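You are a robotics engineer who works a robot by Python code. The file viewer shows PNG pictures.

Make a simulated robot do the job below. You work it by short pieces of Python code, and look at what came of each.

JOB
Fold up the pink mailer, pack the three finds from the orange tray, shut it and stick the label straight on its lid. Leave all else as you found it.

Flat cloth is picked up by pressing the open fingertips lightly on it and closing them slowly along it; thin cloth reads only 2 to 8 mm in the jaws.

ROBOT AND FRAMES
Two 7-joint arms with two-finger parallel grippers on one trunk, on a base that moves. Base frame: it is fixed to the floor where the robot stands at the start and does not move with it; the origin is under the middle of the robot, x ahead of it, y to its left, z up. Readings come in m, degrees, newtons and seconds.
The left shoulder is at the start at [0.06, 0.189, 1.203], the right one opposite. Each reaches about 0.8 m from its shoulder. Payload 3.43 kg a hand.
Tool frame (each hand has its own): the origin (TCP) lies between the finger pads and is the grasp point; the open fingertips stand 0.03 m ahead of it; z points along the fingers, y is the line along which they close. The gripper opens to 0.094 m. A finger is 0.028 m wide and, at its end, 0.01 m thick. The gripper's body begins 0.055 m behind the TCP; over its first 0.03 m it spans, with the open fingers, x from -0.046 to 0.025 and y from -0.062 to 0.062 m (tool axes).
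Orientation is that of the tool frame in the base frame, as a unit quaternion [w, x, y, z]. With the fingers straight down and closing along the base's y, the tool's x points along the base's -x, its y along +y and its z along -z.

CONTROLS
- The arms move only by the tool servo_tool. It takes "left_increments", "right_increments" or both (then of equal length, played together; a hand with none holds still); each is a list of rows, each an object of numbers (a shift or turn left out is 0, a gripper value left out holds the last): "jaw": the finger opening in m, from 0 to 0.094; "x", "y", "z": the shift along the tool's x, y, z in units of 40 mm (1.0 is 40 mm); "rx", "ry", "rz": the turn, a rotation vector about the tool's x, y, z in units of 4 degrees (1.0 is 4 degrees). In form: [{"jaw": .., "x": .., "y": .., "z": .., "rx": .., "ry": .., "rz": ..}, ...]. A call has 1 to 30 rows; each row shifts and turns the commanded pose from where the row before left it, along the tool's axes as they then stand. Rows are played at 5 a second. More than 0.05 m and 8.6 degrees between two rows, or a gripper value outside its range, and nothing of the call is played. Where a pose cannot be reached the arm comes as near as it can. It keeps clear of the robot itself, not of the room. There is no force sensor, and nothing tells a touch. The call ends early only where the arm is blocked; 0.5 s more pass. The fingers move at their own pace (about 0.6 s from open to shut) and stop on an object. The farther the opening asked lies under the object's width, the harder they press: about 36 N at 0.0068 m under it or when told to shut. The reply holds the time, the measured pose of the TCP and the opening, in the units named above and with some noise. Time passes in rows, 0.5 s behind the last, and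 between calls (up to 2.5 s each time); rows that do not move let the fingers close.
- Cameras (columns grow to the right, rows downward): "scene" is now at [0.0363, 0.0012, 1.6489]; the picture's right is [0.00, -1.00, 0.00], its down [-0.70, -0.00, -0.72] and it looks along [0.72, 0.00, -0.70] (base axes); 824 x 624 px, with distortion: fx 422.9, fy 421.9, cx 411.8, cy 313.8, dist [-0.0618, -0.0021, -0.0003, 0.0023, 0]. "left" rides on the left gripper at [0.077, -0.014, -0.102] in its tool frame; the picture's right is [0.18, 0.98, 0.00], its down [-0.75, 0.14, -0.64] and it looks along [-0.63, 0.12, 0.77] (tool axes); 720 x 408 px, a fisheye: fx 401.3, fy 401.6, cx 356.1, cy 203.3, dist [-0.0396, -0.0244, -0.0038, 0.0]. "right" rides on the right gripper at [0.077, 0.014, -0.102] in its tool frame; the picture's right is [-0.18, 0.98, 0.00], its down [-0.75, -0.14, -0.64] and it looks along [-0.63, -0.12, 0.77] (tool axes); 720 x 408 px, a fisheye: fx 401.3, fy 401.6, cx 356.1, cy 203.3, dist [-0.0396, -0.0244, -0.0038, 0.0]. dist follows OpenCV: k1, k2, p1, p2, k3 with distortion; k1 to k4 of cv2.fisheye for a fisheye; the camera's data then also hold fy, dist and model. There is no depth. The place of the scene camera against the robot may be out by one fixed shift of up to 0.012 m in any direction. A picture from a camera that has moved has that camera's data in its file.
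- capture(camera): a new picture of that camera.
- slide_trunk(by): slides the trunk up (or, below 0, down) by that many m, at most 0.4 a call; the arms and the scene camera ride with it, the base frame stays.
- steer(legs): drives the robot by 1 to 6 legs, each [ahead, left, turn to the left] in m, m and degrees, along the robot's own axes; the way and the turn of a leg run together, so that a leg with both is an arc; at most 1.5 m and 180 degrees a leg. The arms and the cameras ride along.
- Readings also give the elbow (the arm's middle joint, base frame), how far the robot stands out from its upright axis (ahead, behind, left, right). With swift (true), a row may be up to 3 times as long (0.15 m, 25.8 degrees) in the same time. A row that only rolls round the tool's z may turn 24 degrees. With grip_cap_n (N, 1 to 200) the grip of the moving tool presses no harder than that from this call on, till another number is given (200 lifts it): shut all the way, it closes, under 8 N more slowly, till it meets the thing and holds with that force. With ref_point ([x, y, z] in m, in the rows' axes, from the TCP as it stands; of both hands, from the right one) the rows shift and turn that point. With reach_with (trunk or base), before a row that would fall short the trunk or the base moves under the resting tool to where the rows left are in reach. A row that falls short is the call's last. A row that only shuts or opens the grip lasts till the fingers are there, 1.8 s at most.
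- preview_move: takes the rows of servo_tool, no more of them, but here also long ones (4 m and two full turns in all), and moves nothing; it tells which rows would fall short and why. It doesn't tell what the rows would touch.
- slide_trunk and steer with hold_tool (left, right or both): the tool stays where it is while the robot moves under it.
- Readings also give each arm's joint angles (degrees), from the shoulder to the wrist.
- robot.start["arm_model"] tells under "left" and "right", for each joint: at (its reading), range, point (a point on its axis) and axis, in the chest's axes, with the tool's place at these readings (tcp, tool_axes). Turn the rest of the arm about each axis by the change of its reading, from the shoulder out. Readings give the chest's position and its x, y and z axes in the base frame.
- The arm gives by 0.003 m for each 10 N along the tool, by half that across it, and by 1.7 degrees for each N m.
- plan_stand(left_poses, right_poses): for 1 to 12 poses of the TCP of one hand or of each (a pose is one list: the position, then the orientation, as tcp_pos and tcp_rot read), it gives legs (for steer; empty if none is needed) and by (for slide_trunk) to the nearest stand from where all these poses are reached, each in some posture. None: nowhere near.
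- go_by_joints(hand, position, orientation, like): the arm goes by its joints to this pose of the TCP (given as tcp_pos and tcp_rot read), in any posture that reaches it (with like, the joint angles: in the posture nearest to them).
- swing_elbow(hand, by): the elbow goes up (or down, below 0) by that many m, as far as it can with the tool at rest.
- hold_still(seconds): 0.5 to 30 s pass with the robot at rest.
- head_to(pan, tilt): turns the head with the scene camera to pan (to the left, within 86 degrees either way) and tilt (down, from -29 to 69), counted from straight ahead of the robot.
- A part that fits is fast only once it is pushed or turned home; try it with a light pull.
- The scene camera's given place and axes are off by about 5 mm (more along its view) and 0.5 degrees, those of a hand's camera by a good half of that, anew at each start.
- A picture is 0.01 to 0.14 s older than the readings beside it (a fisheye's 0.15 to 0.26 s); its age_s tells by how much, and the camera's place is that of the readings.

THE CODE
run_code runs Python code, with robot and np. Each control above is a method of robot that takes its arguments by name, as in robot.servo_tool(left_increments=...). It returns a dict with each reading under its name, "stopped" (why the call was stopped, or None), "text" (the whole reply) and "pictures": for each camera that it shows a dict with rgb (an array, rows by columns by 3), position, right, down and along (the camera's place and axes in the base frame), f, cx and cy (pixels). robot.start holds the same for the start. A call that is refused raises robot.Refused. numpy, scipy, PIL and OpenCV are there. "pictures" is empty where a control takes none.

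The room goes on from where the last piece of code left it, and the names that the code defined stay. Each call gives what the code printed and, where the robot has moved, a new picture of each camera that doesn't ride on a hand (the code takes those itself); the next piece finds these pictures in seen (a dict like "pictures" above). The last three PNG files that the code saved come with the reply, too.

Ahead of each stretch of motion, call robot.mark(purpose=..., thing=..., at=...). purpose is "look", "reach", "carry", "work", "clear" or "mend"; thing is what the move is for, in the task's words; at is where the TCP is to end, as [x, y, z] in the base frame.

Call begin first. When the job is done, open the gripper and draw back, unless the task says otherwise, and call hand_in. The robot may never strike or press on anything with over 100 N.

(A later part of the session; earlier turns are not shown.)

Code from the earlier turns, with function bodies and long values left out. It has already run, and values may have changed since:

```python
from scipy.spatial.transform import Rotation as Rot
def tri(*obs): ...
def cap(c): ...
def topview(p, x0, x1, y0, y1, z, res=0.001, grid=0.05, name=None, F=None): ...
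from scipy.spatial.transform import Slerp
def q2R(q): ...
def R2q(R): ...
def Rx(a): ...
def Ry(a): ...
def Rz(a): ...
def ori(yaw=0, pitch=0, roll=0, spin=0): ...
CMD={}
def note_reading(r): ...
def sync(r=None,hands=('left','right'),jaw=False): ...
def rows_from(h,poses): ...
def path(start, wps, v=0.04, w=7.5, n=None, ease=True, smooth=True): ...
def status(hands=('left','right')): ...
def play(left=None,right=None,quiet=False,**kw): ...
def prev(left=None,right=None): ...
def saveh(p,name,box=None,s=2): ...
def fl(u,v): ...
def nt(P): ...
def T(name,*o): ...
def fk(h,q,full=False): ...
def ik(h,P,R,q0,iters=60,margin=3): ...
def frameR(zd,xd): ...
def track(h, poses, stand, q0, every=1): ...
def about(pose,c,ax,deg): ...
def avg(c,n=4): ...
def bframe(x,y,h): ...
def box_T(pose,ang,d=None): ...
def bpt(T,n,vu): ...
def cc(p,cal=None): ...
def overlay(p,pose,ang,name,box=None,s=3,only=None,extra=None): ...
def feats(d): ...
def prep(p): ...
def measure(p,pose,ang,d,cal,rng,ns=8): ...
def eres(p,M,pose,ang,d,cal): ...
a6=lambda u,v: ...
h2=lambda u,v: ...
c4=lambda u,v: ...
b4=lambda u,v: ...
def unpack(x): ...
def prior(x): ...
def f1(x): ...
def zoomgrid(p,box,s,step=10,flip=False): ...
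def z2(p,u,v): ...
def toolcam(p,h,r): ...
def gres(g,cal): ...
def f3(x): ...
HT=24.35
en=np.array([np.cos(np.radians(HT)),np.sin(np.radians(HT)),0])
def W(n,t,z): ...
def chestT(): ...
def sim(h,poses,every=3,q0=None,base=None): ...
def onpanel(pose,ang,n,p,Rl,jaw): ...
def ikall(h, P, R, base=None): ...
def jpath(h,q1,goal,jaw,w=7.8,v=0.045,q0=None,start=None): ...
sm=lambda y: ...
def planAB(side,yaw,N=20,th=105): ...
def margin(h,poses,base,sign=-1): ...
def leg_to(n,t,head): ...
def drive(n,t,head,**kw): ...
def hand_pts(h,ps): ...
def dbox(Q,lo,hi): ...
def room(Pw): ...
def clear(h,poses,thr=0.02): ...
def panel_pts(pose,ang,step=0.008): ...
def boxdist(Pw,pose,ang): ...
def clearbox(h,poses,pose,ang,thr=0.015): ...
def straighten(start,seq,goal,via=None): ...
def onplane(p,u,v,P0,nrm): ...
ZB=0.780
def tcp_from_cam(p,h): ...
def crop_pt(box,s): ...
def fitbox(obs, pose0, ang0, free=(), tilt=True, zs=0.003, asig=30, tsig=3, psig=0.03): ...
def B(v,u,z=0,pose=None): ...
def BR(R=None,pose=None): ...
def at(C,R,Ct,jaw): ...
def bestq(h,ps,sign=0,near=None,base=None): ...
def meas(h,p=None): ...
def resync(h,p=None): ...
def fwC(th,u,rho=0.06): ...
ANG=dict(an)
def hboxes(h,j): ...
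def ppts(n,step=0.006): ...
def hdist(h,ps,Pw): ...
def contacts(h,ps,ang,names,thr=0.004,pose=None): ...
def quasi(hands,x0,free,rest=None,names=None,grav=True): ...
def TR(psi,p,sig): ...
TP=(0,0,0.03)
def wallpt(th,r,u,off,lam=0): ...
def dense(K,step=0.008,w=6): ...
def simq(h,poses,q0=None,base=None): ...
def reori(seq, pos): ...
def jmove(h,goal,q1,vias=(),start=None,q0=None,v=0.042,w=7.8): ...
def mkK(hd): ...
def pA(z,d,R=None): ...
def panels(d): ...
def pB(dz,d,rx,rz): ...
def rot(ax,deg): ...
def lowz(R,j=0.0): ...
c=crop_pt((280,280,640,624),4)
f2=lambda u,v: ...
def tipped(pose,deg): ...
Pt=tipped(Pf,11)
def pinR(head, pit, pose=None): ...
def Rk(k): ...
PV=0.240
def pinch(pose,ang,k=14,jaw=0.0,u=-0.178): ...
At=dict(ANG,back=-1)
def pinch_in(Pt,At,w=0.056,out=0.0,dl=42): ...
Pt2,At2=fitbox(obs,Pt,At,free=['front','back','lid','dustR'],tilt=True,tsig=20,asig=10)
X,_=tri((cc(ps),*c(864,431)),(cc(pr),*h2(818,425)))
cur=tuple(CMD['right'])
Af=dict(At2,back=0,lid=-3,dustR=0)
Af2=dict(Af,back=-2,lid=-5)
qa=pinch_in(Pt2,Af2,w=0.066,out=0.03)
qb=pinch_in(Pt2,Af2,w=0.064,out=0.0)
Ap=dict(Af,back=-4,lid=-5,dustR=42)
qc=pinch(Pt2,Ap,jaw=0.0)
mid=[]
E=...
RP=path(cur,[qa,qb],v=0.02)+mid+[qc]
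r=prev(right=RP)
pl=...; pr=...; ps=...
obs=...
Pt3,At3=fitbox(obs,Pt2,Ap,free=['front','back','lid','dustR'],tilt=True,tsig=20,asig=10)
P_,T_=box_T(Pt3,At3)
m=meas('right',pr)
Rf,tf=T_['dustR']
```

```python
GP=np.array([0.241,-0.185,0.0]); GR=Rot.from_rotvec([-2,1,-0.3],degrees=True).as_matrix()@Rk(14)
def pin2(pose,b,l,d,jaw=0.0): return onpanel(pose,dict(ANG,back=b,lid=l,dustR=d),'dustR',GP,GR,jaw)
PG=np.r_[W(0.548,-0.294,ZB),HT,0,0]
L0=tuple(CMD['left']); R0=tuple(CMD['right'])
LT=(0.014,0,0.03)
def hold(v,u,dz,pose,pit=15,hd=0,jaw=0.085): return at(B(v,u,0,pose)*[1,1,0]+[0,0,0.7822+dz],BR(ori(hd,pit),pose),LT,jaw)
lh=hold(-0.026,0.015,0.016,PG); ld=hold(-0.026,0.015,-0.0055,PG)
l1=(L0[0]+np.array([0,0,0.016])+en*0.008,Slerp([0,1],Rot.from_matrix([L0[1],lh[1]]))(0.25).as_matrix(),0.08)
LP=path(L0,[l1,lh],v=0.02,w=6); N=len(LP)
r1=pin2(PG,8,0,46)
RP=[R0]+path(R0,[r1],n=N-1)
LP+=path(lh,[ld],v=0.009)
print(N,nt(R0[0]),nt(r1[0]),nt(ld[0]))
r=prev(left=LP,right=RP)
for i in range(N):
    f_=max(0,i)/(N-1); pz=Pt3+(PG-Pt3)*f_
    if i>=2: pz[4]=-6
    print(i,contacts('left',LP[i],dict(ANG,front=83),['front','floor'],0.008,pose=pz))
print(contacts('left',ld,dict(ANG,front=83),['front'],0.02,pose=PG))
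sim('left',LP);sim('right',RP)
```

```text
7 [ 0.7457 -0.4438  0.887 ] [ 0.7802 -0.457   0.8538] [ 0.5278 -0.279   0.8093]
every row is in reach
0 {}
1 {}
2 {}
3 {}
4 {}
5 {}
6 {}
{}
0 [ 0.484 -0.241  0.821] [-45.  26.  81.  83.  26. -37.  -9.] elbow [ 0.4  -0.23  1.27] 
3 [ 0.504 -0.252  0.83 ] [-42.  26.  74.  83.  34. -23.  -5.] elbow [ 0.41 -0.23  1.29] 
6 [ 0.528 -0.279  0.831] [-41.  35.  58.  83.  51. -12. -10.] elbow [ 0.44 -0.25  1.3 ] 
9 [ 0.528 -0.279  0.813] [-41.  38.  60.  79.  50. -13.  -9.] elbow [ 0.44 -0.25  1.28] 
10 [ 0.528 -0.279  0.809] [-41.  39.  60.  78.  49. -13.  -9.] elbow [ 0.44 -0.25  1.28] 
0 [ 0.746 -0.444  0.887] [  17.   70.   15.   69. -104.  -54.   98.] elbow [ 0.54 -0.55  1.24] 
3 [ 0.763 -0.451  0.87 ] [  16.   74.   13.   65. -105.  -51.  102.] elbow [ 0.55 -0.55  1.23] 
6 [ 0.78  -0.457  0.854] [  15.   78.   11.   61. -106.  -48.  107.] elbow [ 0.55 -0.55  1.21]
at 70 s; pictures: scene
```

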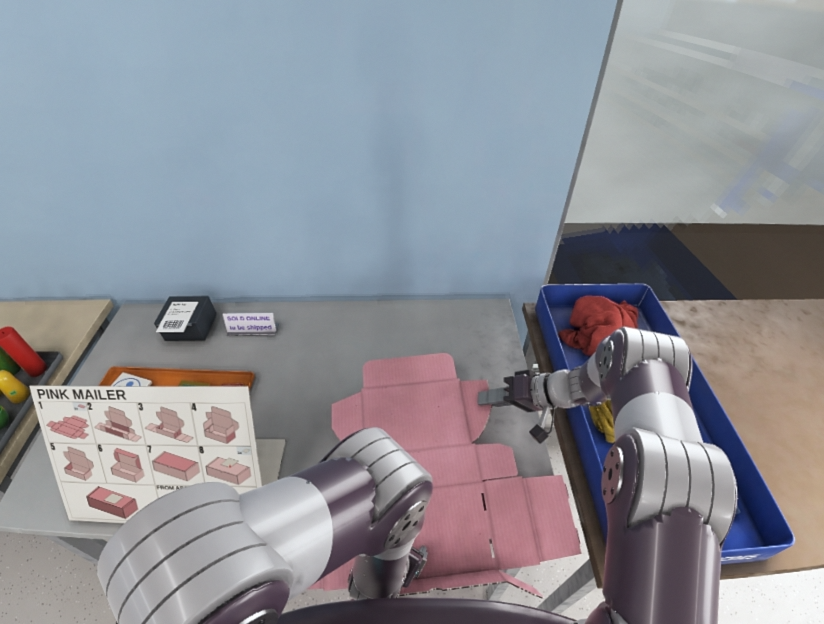

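```python
robot.mark(purpose='work',thing='pink mailer',at=list(map(float,r1[0])))
play(left=LP,right=RP)
ps=avg('scene');pl=avg('left');pr=avg('right')
A6=dict(ANG,back=8,lid=0,dustR=46)
overlay(ps,PG,A6,'s.png',(280,280,640,624),4);overlay(pr,PG,A6,'r.png',None,2);overlay(pl,PG,A6,'l.png',None,2)
```

```text
t 72.5 rows 11
left pos [ 0.5958 -0.0392  0.8159] err mm [-0.  -2.6  6.6] rot err [ 0.2 -0.4 -0.1] jaw 0.0851 q [-41.4, 37.6, 59.5, 80.0, 49.6, -13.4, -8.2]
right pos [ 0.8964 -0.0935  0.8515] err mm [-2.8  1.2 -2.3] rot err [ 0.   0.2 -0.2] jaw 0.0064 q [15.4, 77.8, 11.6, 61.3, -105.2, -47.8, 105.7]
at 73 s; pictures: scene, s.png, r.png, l.png
```

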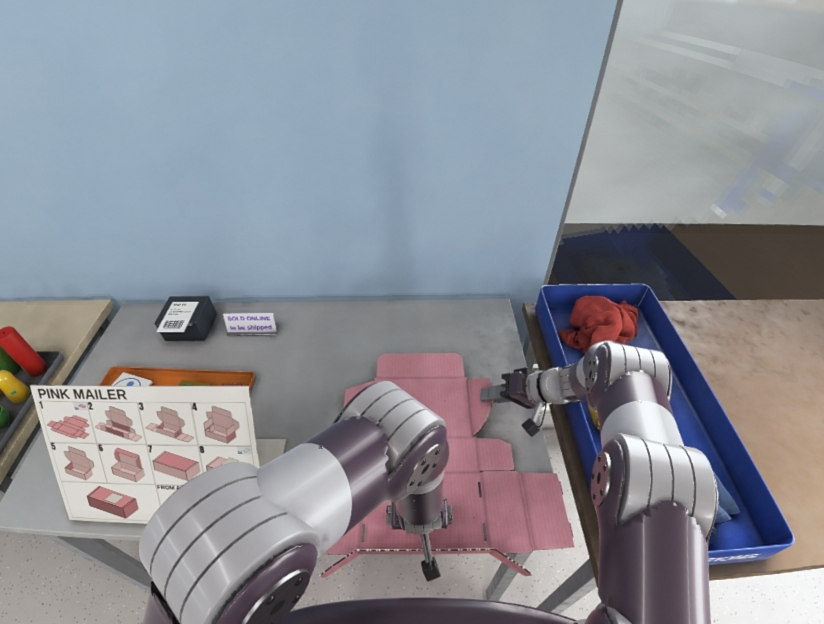

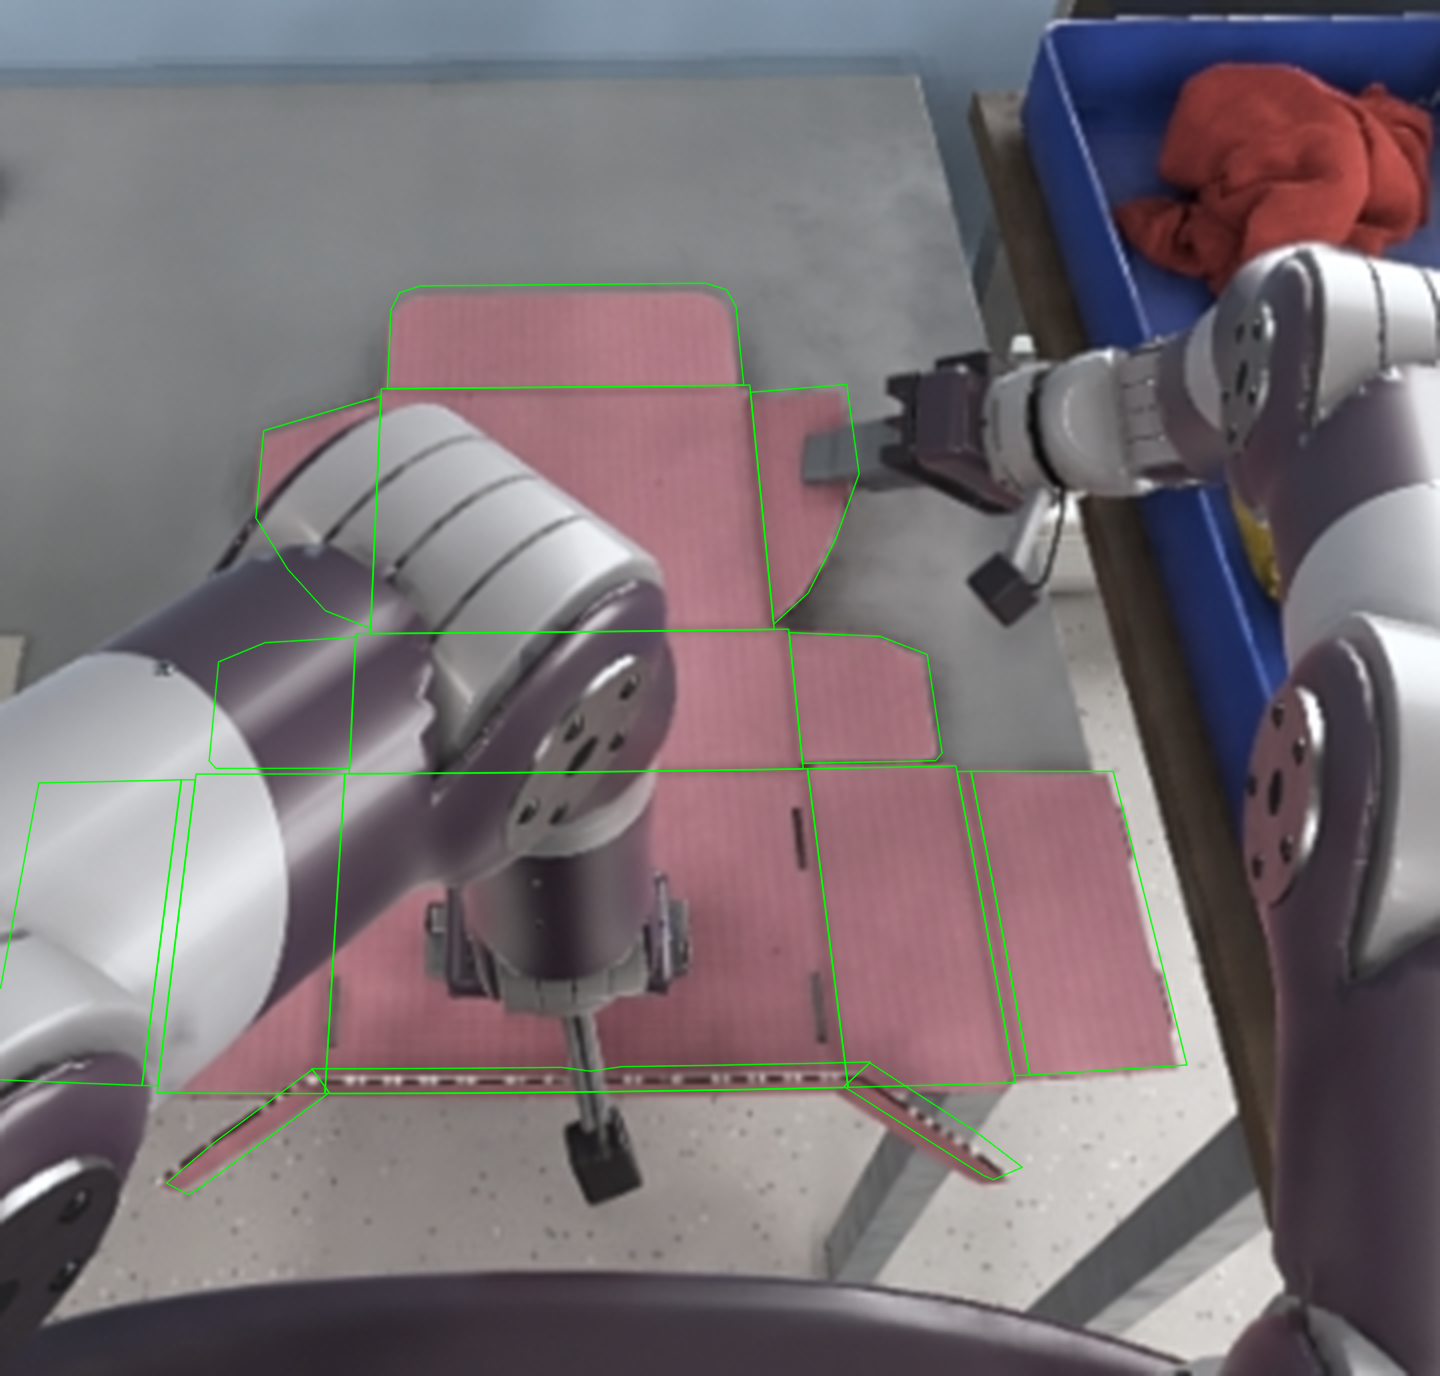

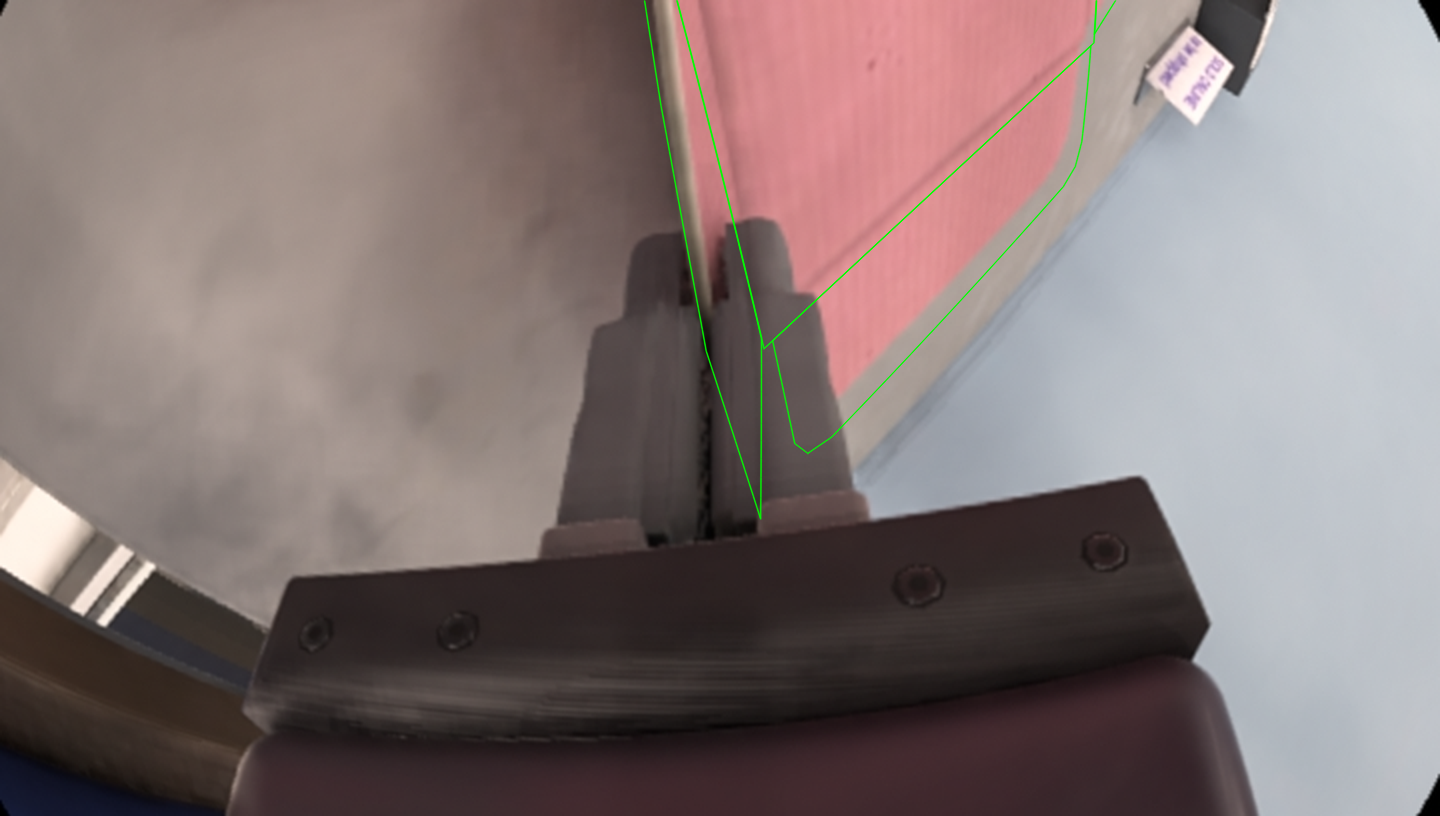

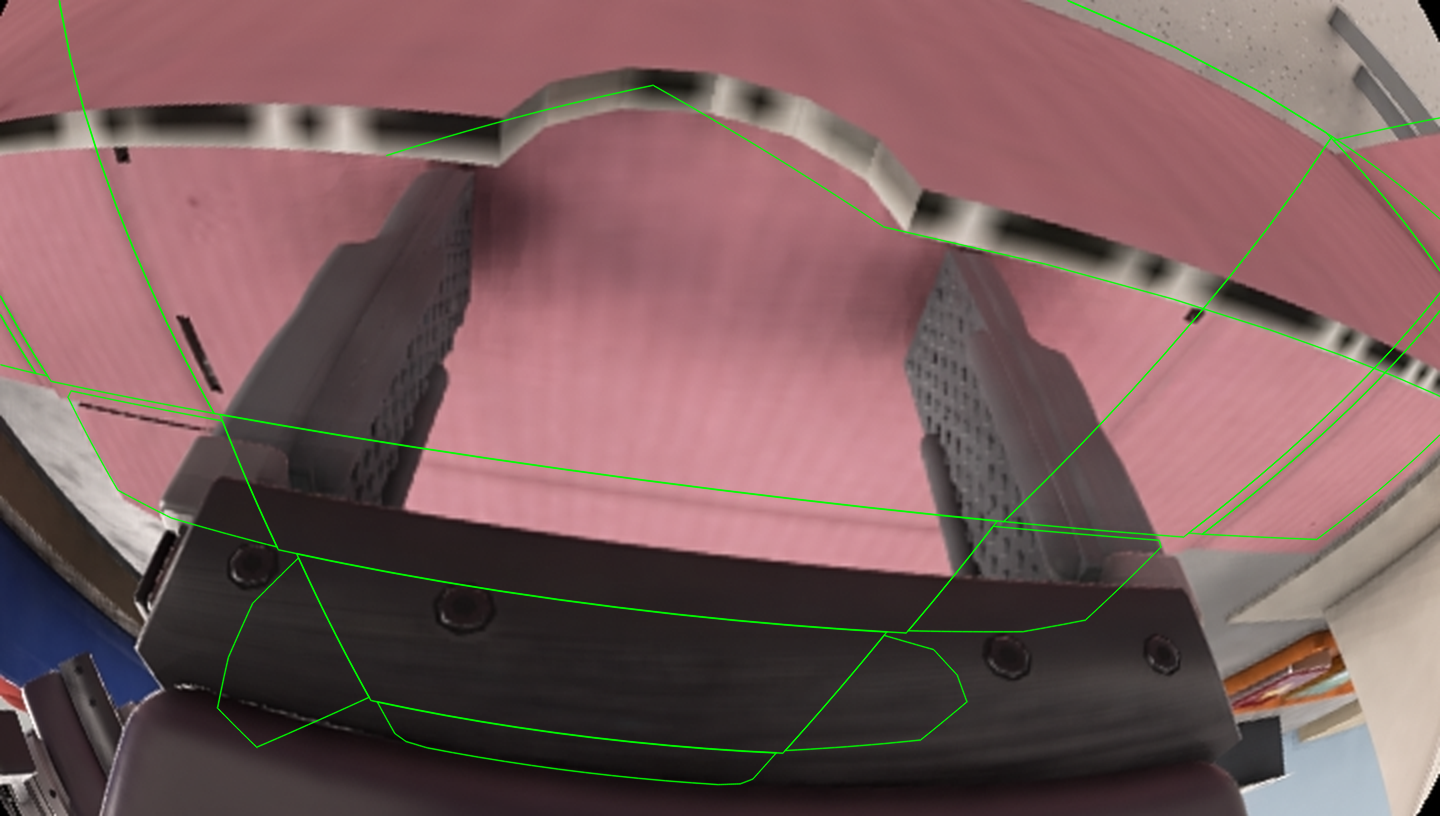

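```python
POSE=np.r_[W(0.548,-0.2915,ZB),HT,0,0]
R0=tuple(CMD['right'])
for top in (75,85,95):
  for dl in (50,60):
    KS=[R0]+[pin2(POSE,b,l,d) for b,l,d in ((22,0,50),(45,-3,dl),(62,-5,dl),(top,-8,dl))]
    D_=dense(KS,0.02,6); Q,w_=simq('right',D_); print(top,dl,nt(D_[-1][0]),np.round(Q[-1]),round(w_,2),nt(D_[-1][0]-0.24*D_[-1][1][:,2])); clear('right',D_,0.05)
    print(contacts('right',D_[-1],dict(ANG,back=top,lid=-8,dustR=dl),['front','feR','beR','lid'],0.03))
```

```text
75 50 [ 0.6296 -0.4508  0.9537] [ 27.  49.  56.  86. -63. -91.   5.] 0.01 [ 0.4371 -0.5932  0.9711]
clear right {}
{}
75 60 [ 0.6229 -0.4405  0.9565] [ 20.  43.  64.  89. -47. -95.  -0.] 0.01 [ 0.4103 -0.5488  0.9825]
clear right {}
{}
85 50 [ 0.5994 -0.4508  0.9514] [  30.   54.   60.   81.  -69. -100.   -6.] 0.01 [ 0.4069 -0.5932  0.9351]
clear right {('bin', 'body'): (0.0351, 13)}
{}
85 60 [ 0.5924 -0.4405  0.953 ] [  23.   49.   69.   82.  -53. -106.  -10.] 0.01 [ 0.3785 -0.5488  0.9417]
clear right {}
{'feR:cam': 27.2}
95 50 [ 0.57   -0.4508  0.9439] [  34.   61.   63.   74.  -76. -107.  -15.] 0.01 [ 0.3833 -0.5932  0.8944]
clear right {('table', 'body'): (0.0443, 15), ('bin', 'body'): (0.0253, 15)}
{}
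95 60 [ 0.5628 -0.4405  0.9443] [  27.   53.   83.   64.  -60. -112.  -15.] 0.05 [ 0.3542 -0.5488  0.896 ]
clear right {}
{'feR:cam': 15.1}
at 73 s; pictures: none, as the robot has not moved
```

```python
KS=[pin2(POSE,b,l,d) for b,l,d in ((15,0,48),(25,-1,51),(35,-2,53),(45,-3,55),(55,-4,55),(65,-5,55),(75,-6,55),(85,-7,55))]
RP=path(R0,KS,v=0.03,w=6.5)
r=prev(right=RP)
if 'every row is in reach' in r['text']:
    robot.mark(purpose='work',thing='pink mailer: back wall',at=list(map(float,RP[-1][0])))
    play(right=RP); status(['left'])
    ps=avg('scene');pl=avg('left');pr=avg('right')
    A6=dict(ANG,back=85,lid=-7,dustR=55)
    overlay(ps,POSE,A6,'s.png',(280,280,640,624),4);overlay(pr,POSE,A6,'r.png',None,2);overlay(pl,POSE,A6,'l.png',None,2)
```

```text
every row is in reach
t 75.3 rows 12
right pos [ 0.7239 -0.1614  0.9503] err mm [-1.1 -0.2 -1.3] rot err [-0.  -0.5 -0.4] jaw 0.0064 q [27.9, 52.1, 65.6, 81.6, -62.1, -103.9, -10.1]
left pos [ 0.5955 -0.0386  0.8163] err mm [-0.3 -2.   7. ] rot err [ 0.  -0.1 -0.5] jaw 0.0849 q [-41.4, 37.3, 59.4, 80.2, 49.3, -13.1, -8.5]
at 75 s; pictures: scene, s.png, r.png, l.png
```

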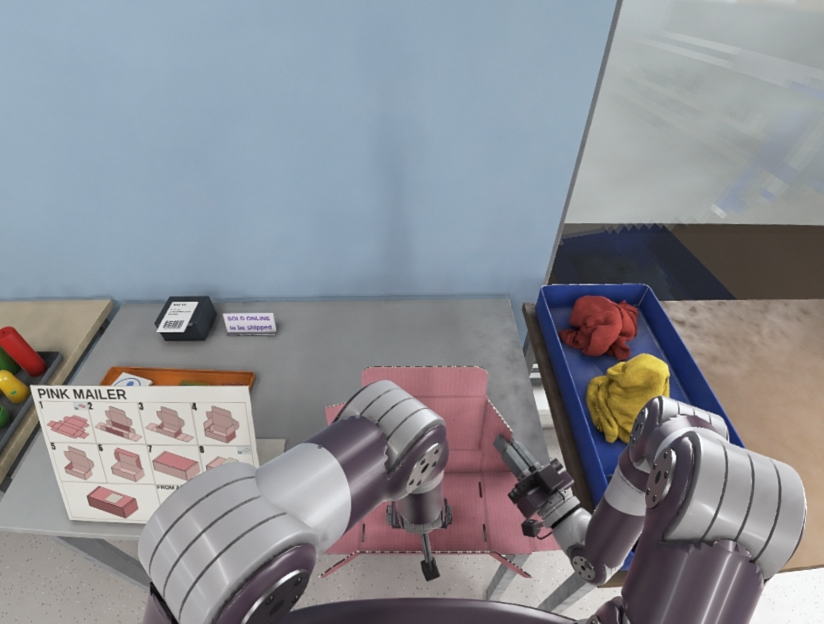

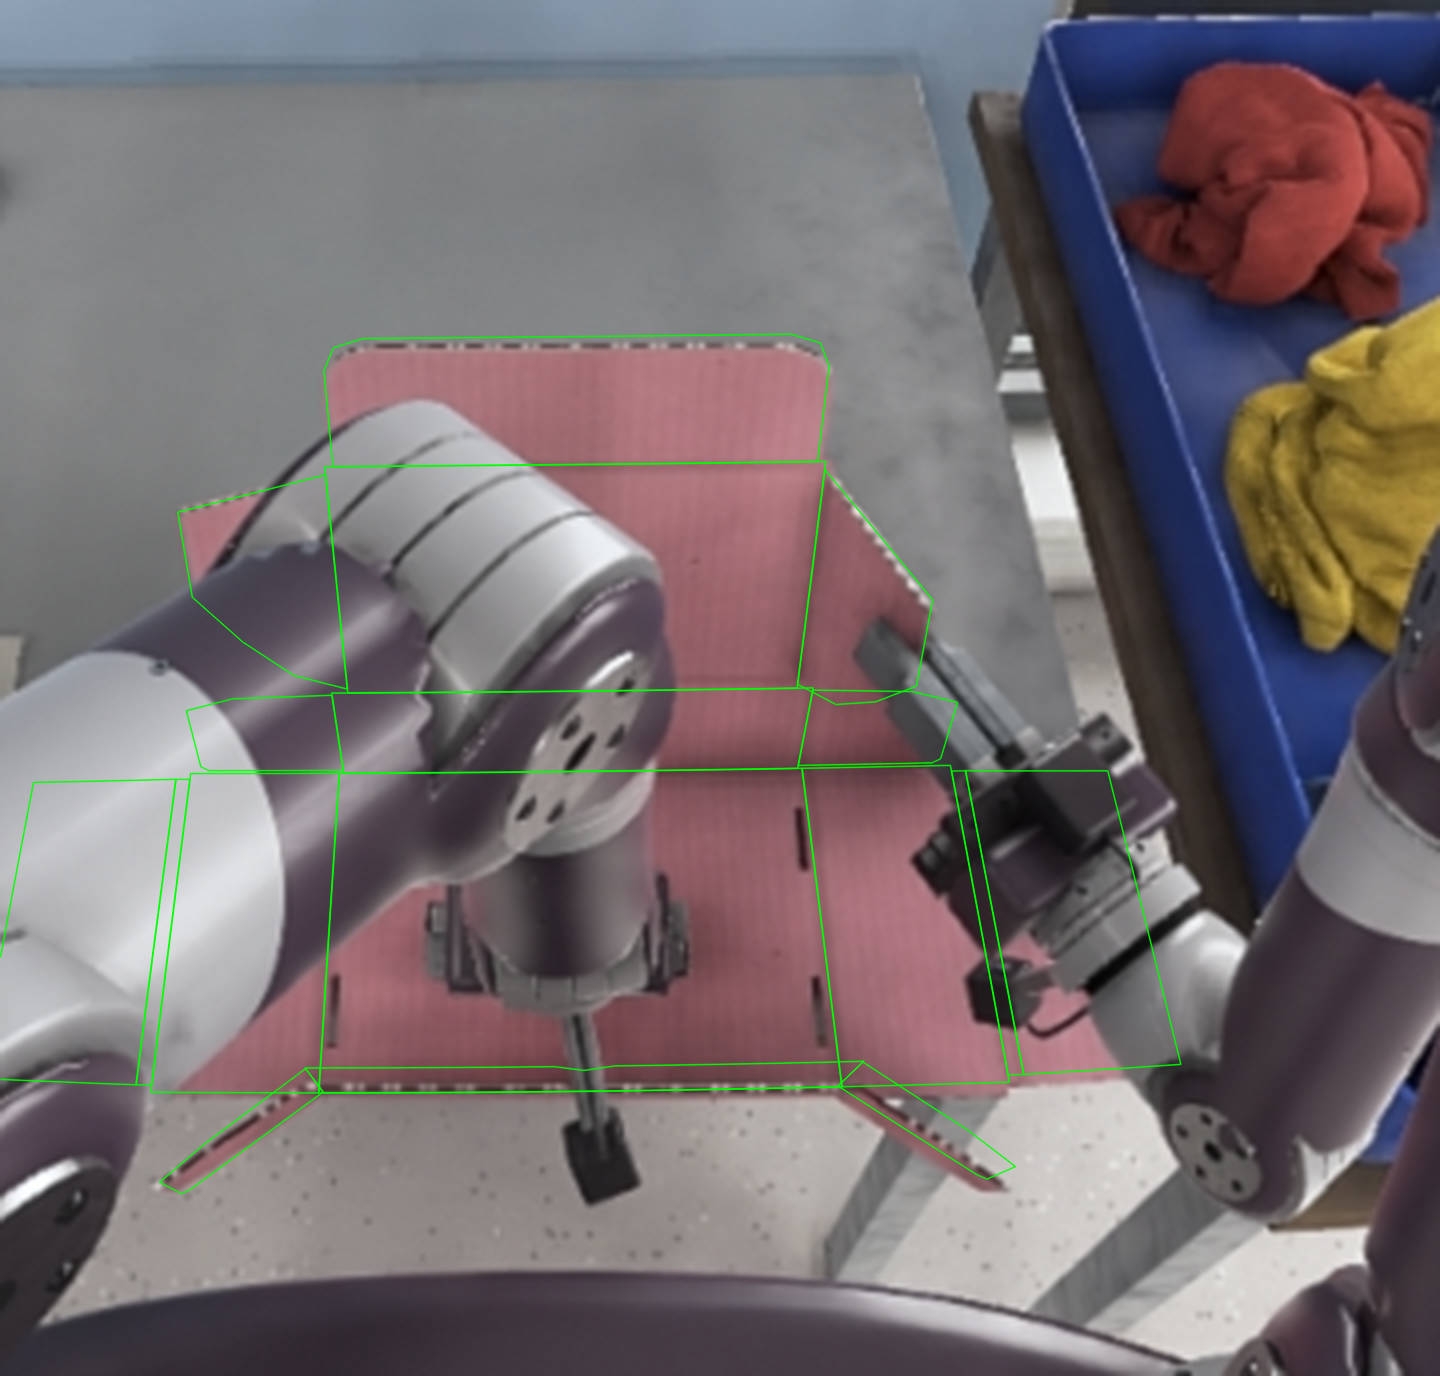

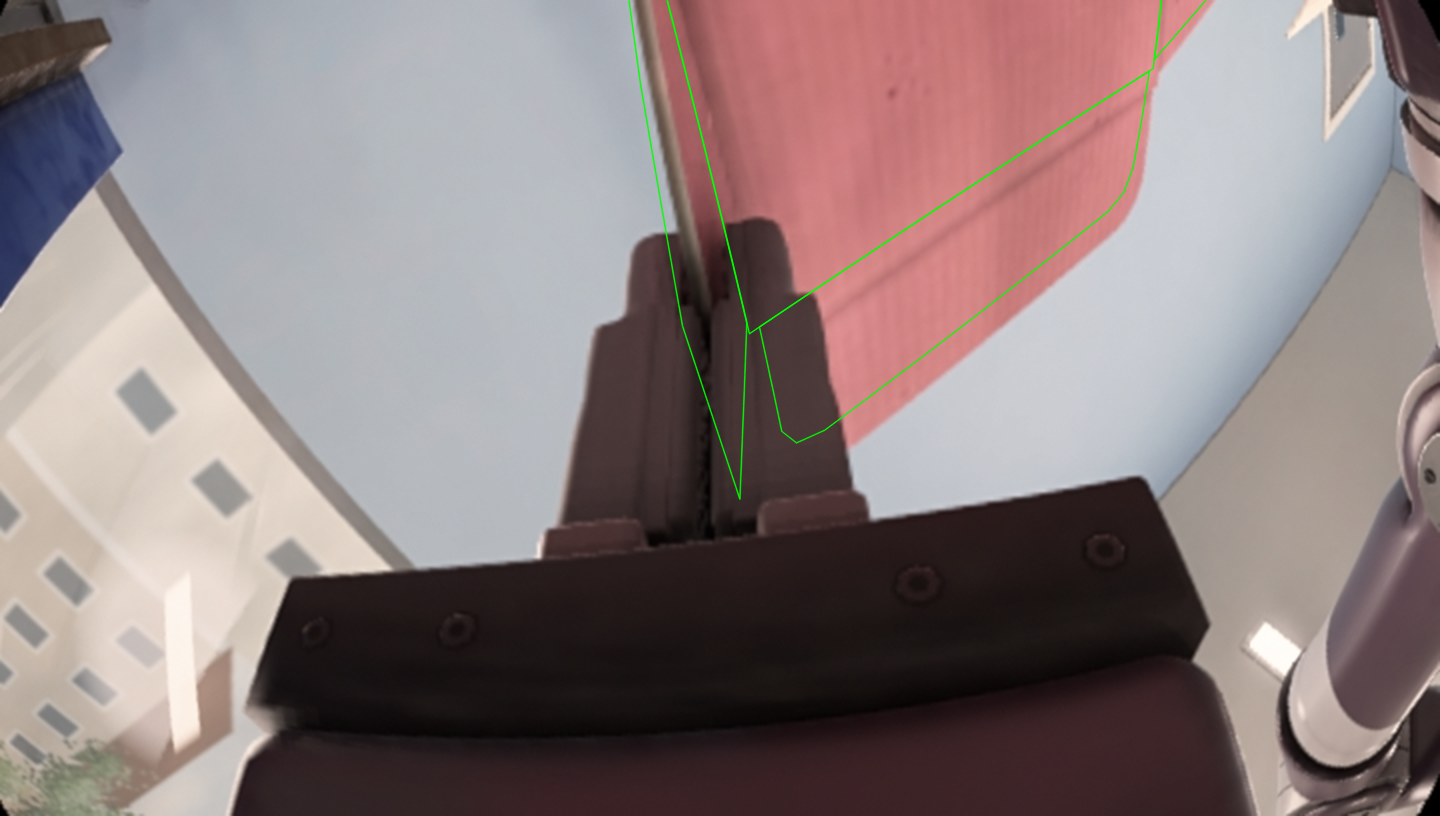

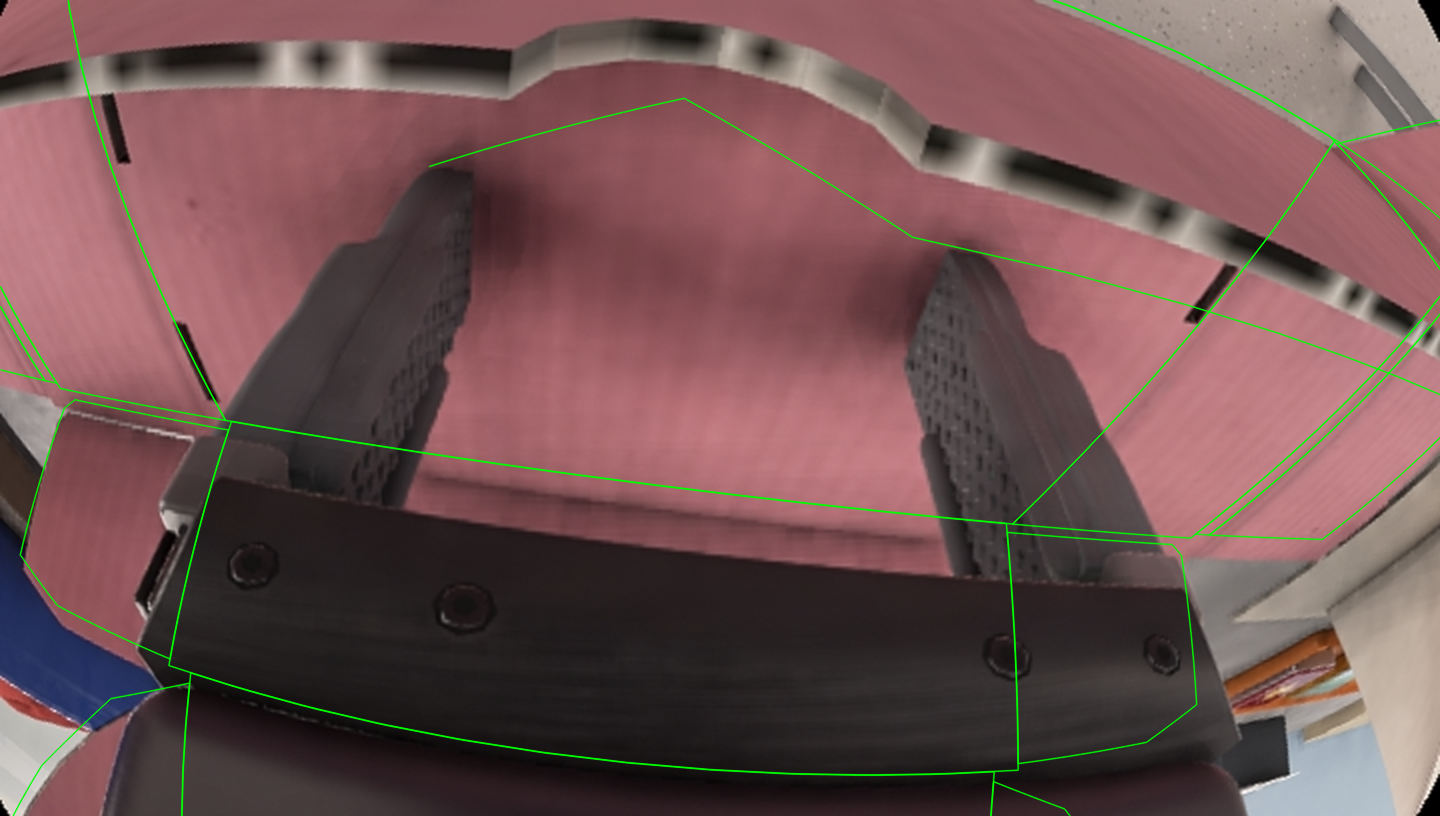

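```python
R0=tuple(CMD['right'])
for top,ph,dl in ((148,84,55),(148,84,45),(148,78,55),(148,78,45),(148,78,38),(148,84,38),(148,72,50),(148,78,70)):
    KS=[R0]+[pin2(POSE,85+(top-85)*f_,78+(ph-78)*f_-(85+(top-85)*f_),55+(dl-55)*min(1,2*f_)) for f_ in np.linspace(0,1,7)[1:]]
    Q,w_=simq('right',KS); print(top,ph,dl,nt(KS[-1][0]),np.round(Q[-1]),round(w_,2),nt(KS[-1][0]-0.24*KS[-1][1][:,2])); clear('right',KS,0.04)
    print('   ',[contacts('right',k_,dict(ANG),['front','feR','outR','inR'],0.012) for k_ in KS[2::2]])
```

```text
148 84 55 [ 0.5116 -0.4458  0.9105] [  44.   66.   71.   70.  -82. -104.  -23.] 0.01 [ 0.3108 -0.5716  0.8721]
clear right {}
    [{}, {'feR:cam': -4.5}, {'feR:cam': -14.3}]
148 84 45 [ 0.5196 -0.4554  0.9097] [  46.   67.   66.   68.  -91. -100.  -15.] 0.1 [ 0.3435 -0.6133  0.8687]
clear right {('table', 'body'): (0.0342, 6), ('bin', 'body'): (0.0269, 4)}
    [{}, {}, {'feR:cam': 7.7}]
148 78 55 [ 0.5212 -0.4458  0.9153] [  42.   61.   71.   76.  -77. -101.  -20.] 0.1 [ 0.3175 -0.5716  0.898 ]
clear right {}
    [{}, {'feR:cam': -3.9}, {'feR:cam': -15.0}]
148 78 45 [ 0.529  -0.4554  0.9136] [ 44.  62.  65.  73. -88. -96. -11.] 0.08 [ 0.3497 -0.6133  0.8912]
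clear right {('bin', 'body'): (0.0301, 5)}
    [{}, {}, {'feR:cam': 8.1}]
148 78 38 [ 0.5355 -0.4612  0.9122] [ 44.  64.  61.  70. -94. -95.  -5.] 0.07 [ 0.3762 -0.6387  0.8856]
clear right {('table', 'body'): (0.0331, 6), ('bin', 'body'): (-0.0008, 3)}
    [{}, {}, {}]
148 84 38 [ 0.5261 -0.4612  0.909 ] [ 45.  68.  61.  66. -97. -99.  -9.] 0.08 [ 0.3705 -0.6387  0.8658]
clear right {('table', 'body'): (0.0244, 6), ('nb', 'body'): (0.0328, 6), ('bin', 'body'): (0.0003, 3)}
    [{}, {}, {}]
148 72 50 [ 0.5348 -0.4508  0.9178] [ 41.  57.  67.  80. -79. -95. -12.] 0.07 [ 0.3416 -0.5932  0.9183]
clear right {}
    [{}, {'feR:cam': 11.7}, {'feR:cam': -2.6}]
148 78 70 [ 0.5127 -0.4291  0.9171] [  28.   52.   92.   67.  -52. -112.  -19.] 2.28 [ 0.2837 -0.5     0.9052]
clear right {}
    [{'feR:cam': -1.9}, {'feR:cam': -7.9}, {'feR:cam': 3.2}]
at 75 s; pictures: none, as the robot has not moved
```

```python
K=mkK(1)
AA=[(37,0),(50,8),(85,14),(105,0),(128,-10),(148,-30)]
K2=[at(wallpt(37,0.112,-0.132,0.021,0),TR(75,56,75),TP,0),at(wallpt(52,0.112,-0.122,0.015,8),TR(95,58,92),TP,0),at(wallpt(85,0.106,-0.10,0.011,14),TR(120,52,100),TP,0),
    at(wallpt(105,0.064,-0.085,0.011),TR(132,42,100),TP,0),at(wallpt(128,0.058,-0.08,0.011),TR(130,38,100),TP,0),at(wallpt(148,0.054,-0.08,0.009),TR(130,34,100),TP,0)]
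for k_,(b,l) in zip(K2,AA):
    print(b,nt(k_[0]),contacts('right',k_,dict(ANG,back=b,lid=l,dustR=19),['back','beR','dustR','lid','tuck','outR'],0.006),np.round(bestq('right',k_,-1)) if bestq('right',k_,-1) is not None else None)
clear('right',dense(K2),0.03)
```

```text
37 [ 0.7232 -0.4475  0.8474] {'dustR:tip': 1.5, 'dustR:shank': -4.8} [  19.   74.   30.   47. -111.  -62.   33.]
50 [ 0.7078 -0.4388  0.8793] {'dustR:body': -6.3, 'dustR:tip': -0.6, 'dustR:shank': -3.2, 'lid:tip': 2.3} [  17.   77.   30.   32. -127.  -79.   41.]
85 [ 0.6526 -0.412   0.9055] {'dustR:tip': 1.4, 'lid:tip': 1.8} [  10.   64.   42.   31. -143.  -85.   52.]
105 [ 0.635  -0.3914  0.867 ] {'back:tip': 2.9, 'lid:tip': 4.9} [   4.   74.   12.   63. -150.  -67.   55.]
128 [ 0.6124 -0.3856  0.8561] {'back:tip': 2.8} [   2.   73.    6.   79. -147.  -55.   50.]
148 [ 0.5973 -0.3844  0.8411] {'back:tip': 2.5} [   1.   69.   12.   81. -145.  -47.   48.]
clear right {}
at 75 s; pictures: none, as the robot has not moved
```

```python
R0=tuple(CMD['right']); L0=tuple(CMD['left'])
back_=[pin2(POSE,b,l,d,j) for b,l,d,j in ((70,-4,50,0),(55,-2,43,0),(44,0,36,0),(38,0,32,0.012))]
e_=back_[-1]; out1=(e_[0]-e_[1][:,2]*0.038-e_[1][:,1]*0.004,e_[1],0.014)
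pre=at(wallpt(37,0.115,-0.165,0.030,0),TR(70,58,60),TP,0)
k0=at(wallpt(37,0.112,-0.134,0.026,0),TR(75,56,75),TP,0)
RP=path(R0,back_,v=0.035,w=7.5)+path(e_,[out1],n=2,ease=False)+path(out1,[pre,k0],v=0.03)
AR=dict(ANG,back=36,dustR=19)
for p_ in RP[-12:]: print(nt(p_[0]),round(p_[2],3),contacts('right',p_,AR,['back','beR','dustR','lid','outR','inR'],0.006))
clear('right',RP,0.04); sim('right',RP)
ctip=L0[0]+L0[1]@np.array(LT)
l28=at(ctip-[0,0,0.0005],BR(ori(0,28)),LT,0.085)
LP=[L0]*(len(RP)-5)+path(L0,[l28],n=5)
print(contacts('left',l28,dict(ANG,front=82),['front'],0.02),[ (l,contacts('left',l28,dict(ANG,back=148,lid=l),['back','lid','tuck'],0.003)) for l in (-25,-30,-35,-40)])
r=prev(left=LP,right=RP); sim('left',LP[-5:])
```

```text
[ 0.7313 -0.4656  0.9095] 0.012 {'dustR:tip2': -0.8, 'dustR:shank2': -1.8}
[ 0.7222 -0.4819  0.9134] 0.013 {'dustR:tip2': 0.1}
[ 0.7131 -0.4982  0.9174] 0.014 {}
[ 0.7148 -0.4987  0.9052] 0.013 {}
[ 0.7175 -0.4983  0.8854] 0.01 {'dustR:tip': 0.4}
[ 0.72   -0.4964  0.8688] 0.008 {'dustR:tip': 3.0}
[ 0.7224 -0.4932  0.8558] 0.006 {}
[ 0.7248 -0.4889  0.8467] 0.004 {}
[ 0.7273 -0.4837  0.8419] 0.001 {}
[ 0.7293 -0.4762  0.8412] 0.0 {}
[ 0.7274 -0.4586  0.8421] 0.0 {'dustR:shank': 3.4}
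[ 0.7262 -0.4495  0.8434] 0.0 {'dustR:tip': 4.8, 'dustR:shank': -1.8}
clear right {('table', 'finger'): (0.0364, 16), ('table', 'body'): (0.0331, 14), ('nb', 'body'): (0.0152, 15), ('bin', 'body'): (0.0036, 12)}
0 [ 0.607 -0.447  0.952] [ 27.  51.  63.  83. -61. -99.  -4.] elbow [ 0.47 -0.58  1.22] 
3 [ 0.671 -0.455  0.945] [ 25.  50.  49.  81. -67. -80.  23.] elbow [ 0.49 -0.58  1.25] 
6 [ 0.725 -0.464  0.915] [ 24.  64.  34.  67. -83. -72.  57.] elbow [ 0.51 -0.58  1.22] 
9 [ 0.713 -0.498  0.917] [ 29.  66.  31.  66. -91. -73.  62.] elbow [ 0.5  -0.61  1.22] 
12 [ 0.72  -0.496  0.869] [  28.   76.   27.   54. -100.  -70.   55.] elbow [ 0.51 -0.6   1.18] 
15 [ 0.727 -0.484  0.842] [  24.   79.   25.   48. -108.  -65.   44.] elbow [ 0.52 -0.58  1.17] 
18 [ 0.726 -0.45   0.843] [  19.   77.   27.   48. -112.  -63.   33.] elbow [ 0.53 -0.56  1.18] 
{'front:body': 7.6} [(-25, {'lid:body': -13.9, 'lid:wrist': -11.5, 'tuck:wrist': -18.0}), (-30, {'lid:body': -4.0, 'lid:wrist': 2.0, 'tuck:wrist': 2.0}), (-35, {'lid:body': 1.8}), (-40, {})]
every row is in reach
0 [ 0.527 -0.279  0.809] [-41.  38.  62.  77.  48. -15.  -7.] elbow [ 0.43 -0.25  1.27] 
3 [ 0.521 -0.279  0.809] [-47.  36.  70.  75.  46. -27.   1.] elbow [ 0.41 -0.26  1.26] 
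4 [ 0.52  -0.279  0.809] [-47.  36.  71.  75.  46. -29.   2.] elbow [ 0.4  -0.26  1.26]
at 75 s; pictures: scene
```

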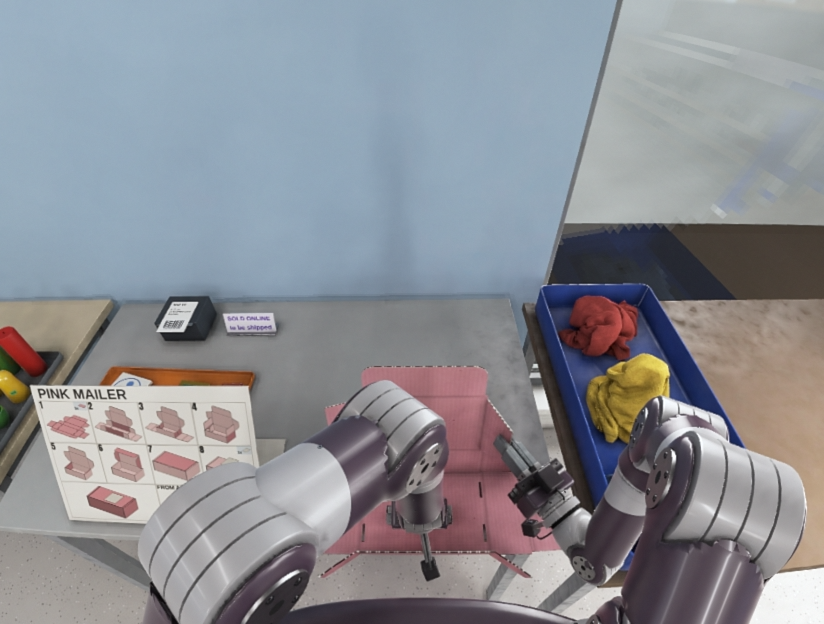

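```python
back_=[pin2(POSE,b,l,d,j) for b,l,d,j in ((70,-4,51,0),(55,-2,46,0),(44,0,42,0),(38,0,38,0.012))]
e_=back_[-1]
P_,T_=box_T(POSE,AR)
Rm=Slerp([0,1],Rot.from_matrix([e_[1],k0[1]]))
o1=at(bpt(T_,'dustR',[0.215,-0.174,0.008])[0],Rm(0.15).as_matrix(),TP,0.014)
o2=at(bpt(T_,'dustR',[0.178,-0.170,-0.002])[0],Rm(0.45).as_matrix(),TP,0.008)
o3=at(wallpt(37,0.102,-0.158,0.022,0),Rm(0.8).as_matrix(),TP,0)
RP=path(R0,back_,v=0.035,w=7.5)+path(e_,[o1,o2,o3,k0],v=0.025)
for p_ in RP[-12:]: print(nt(p_[0]),round(p_[2],3),contacts('right',p_,AR,['back','beR','dustR','lid','outR','inR'],0.008))
clear('right',RP,0.04); Q,w_=simq('right',RP); print(w_,len(RP))
```

```text
[ 0.7009 -0.4567  0.9324] 0.0 {}
[ 0.7201 -0.4597  0.9202] 0.007 {}
[ 0.7275 -0.4612  0.9143] 0.012 {'dustR:tip2': 2.5, 'dustR:shank2': 4.8}
[ 0.7183 -0.4717  0.9062] 0.013 {'dustR:tip2': -1.4}
[ 0.705  -0.4828  0.8922] 0.014 {'dustR:tip2': -1.6}
[ 0.6937 -0.484   0.8789] 0.011 {'dustR:tip2': 4.1}
[ 0.6856 -0.4835  0.8666] 0.009 {}
[ 0.6897 -0.4831  0.8549] 0.006 {}
[ 0.7036 -0.4805  0.8435] 0.003 {}
[ 0.7143 -0.4733  0.8388] 0.0 {}
[ 0.7221 -0.4582  0.8408] 0.0 {'dustR:tip': 7.6, 'dustR:shank': 3.2}
[ 0.7262 -0.4495  0.8434] 0.0 {'dustR:tip': 4.8, 'dustR:shank': -1.8}
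clear right {('table', 'finger'): (0.0347, 13), ('table', 'body'): (0.0275, 13), ('nb', 'body'): (0.0171, 13), ('bin', 'body'): (0.0131, 11)}
0.08509846300104527 16
at 75 s; pictures: none, as the robot has not moved
```

```python
print(np.round(BR().T@e_[1],2))
def mkRP(p1,p2,p3):
    o1=at(bpt(T_,'dustR',[0.215,-0.174,0.008])[0],Slerp([0,1],Rot.from_matrix([e_[1],TR(*p1)]))(0.4).as_matrix(),TP,0.014)
    o2=at(bpt(T_,'dustR',[0.178,-0.168,-0.002])[0],TR(*p1),TP,0.008)
    o3=at(wallpt(37,0.102,-0.156,0.022,0),TR(*p2),TP,0)
    k0=at(wallpt(37,0.110,-0.135,0.026,0),TR(*p3),TP,0)
    return path(R0,back_,v=0.035,w=7.5)+path(e_,[o1,o2,o3,k0],v=0.025)
for a_ in (((58,60,45),(64,54,58),(72,54,70)),((52,58,40),(60,52,55),(72,54,70)),((55,54,45),(62,50,60),(72,53,70))):
    RP=mkRP(*a_); clear('right',RP,0.04); print(len(RP),[contacts('right',p_,AR,['back','beR','dustR','lid','outR','inR'],0.002) for p_ in RP[-9:]])
```

```text
[[-0.67 -0.46  0.58]
 [ 0.2   0.64  0.74]
 [-0.71  0.61 -0.34]]
clear right {('table', 'finger'): (0.0358, 13), ('table', 'body'): (0.0389, 14), ('nb', 'body'): (0.0313, 13), ('bin', 'body'): (0.0294, 13)}
16 [{'dustR:tip2': -0.5}, {'dustR:tip2': -3.1}, {'dustR:tip2': 0.0}, {}, {}, {}, {}, {'dustR:shank': 0.1}, {'dustR:shank': -2.7}]
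clear right {('table', 'finger'): (0.0364, 13), ('table', 'body'): (0.0398, 15), ('nb', 'body'): (0.0373, 13), ('bin', 'body'): (0.0347, 13)}
16 [{'dustR:tip2': -1.1}, {'dustR:tip2': -2.6}, {'dustR:tip2': 2.0}, {}, {}, {}, {}, {'dustR:shank': -0.4}, {'dustR:shank': -2.7}]
clear right {('table', 'finger'): (0.0369, 14), ('nb', 'body'): (0.0386, 14), ('bin', 'body'): (0.0305, 14)}
17 [{'dustR:tip2': -3.3}, {'dustR:tip2': -1.6}, {}, {}, {}, {}, {}, {'dustR:shank': -0.7}, {'dustR:shank': -3.1}]
at 75 s; pictures: none, as the robot has not moved
```

```python
RP=mkRP((52,58,40),(60,53,55),(72,55,70))
LP=[L0]*(len(RP)-5)+path(L0,[l28],n=5)
r=prev(left=LP,right=RP)
if 'every row is in reach' in r['text']:
    robot.mark(purpose='reach',thing='pink mailer: back wall',at=list(map(float,RP[-1][0])))
    play(left=LP,right=RP)
    ps=avg('scene');pl=avg('left');pr=avg('right')
    overlay(ps,POSE,AR,'s.png',(280,280,640,624),4);overlay(pr,POSE,AR,'r.png',None,2);overlay(pl,POSE,AR,'l.png',None,2)
```

```text
every row is in reach
t 78.9 rows 16
left pos [ 0.5903 -0.0417  0.8159] err mm [ 1.3 -2.   6.6] rot err [ 0.2 -0.4  0.3] jaw 0.0849 q [-48.8, 34.3, 70.4, 76.6, 47.3, -29.4, 2.2]
right pos [ 0.8428 -0.1108  0.8403] err mm [-1.8  0.8 -2.3] rot err [-0.4 -0.1  0. ] jaw 0.0 q [19.0, 73.8, 26.9, 54.2, -107.8, -58.8, 31.6]
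at 79 s; pictures: scene, s.png, r.png, l.png
```

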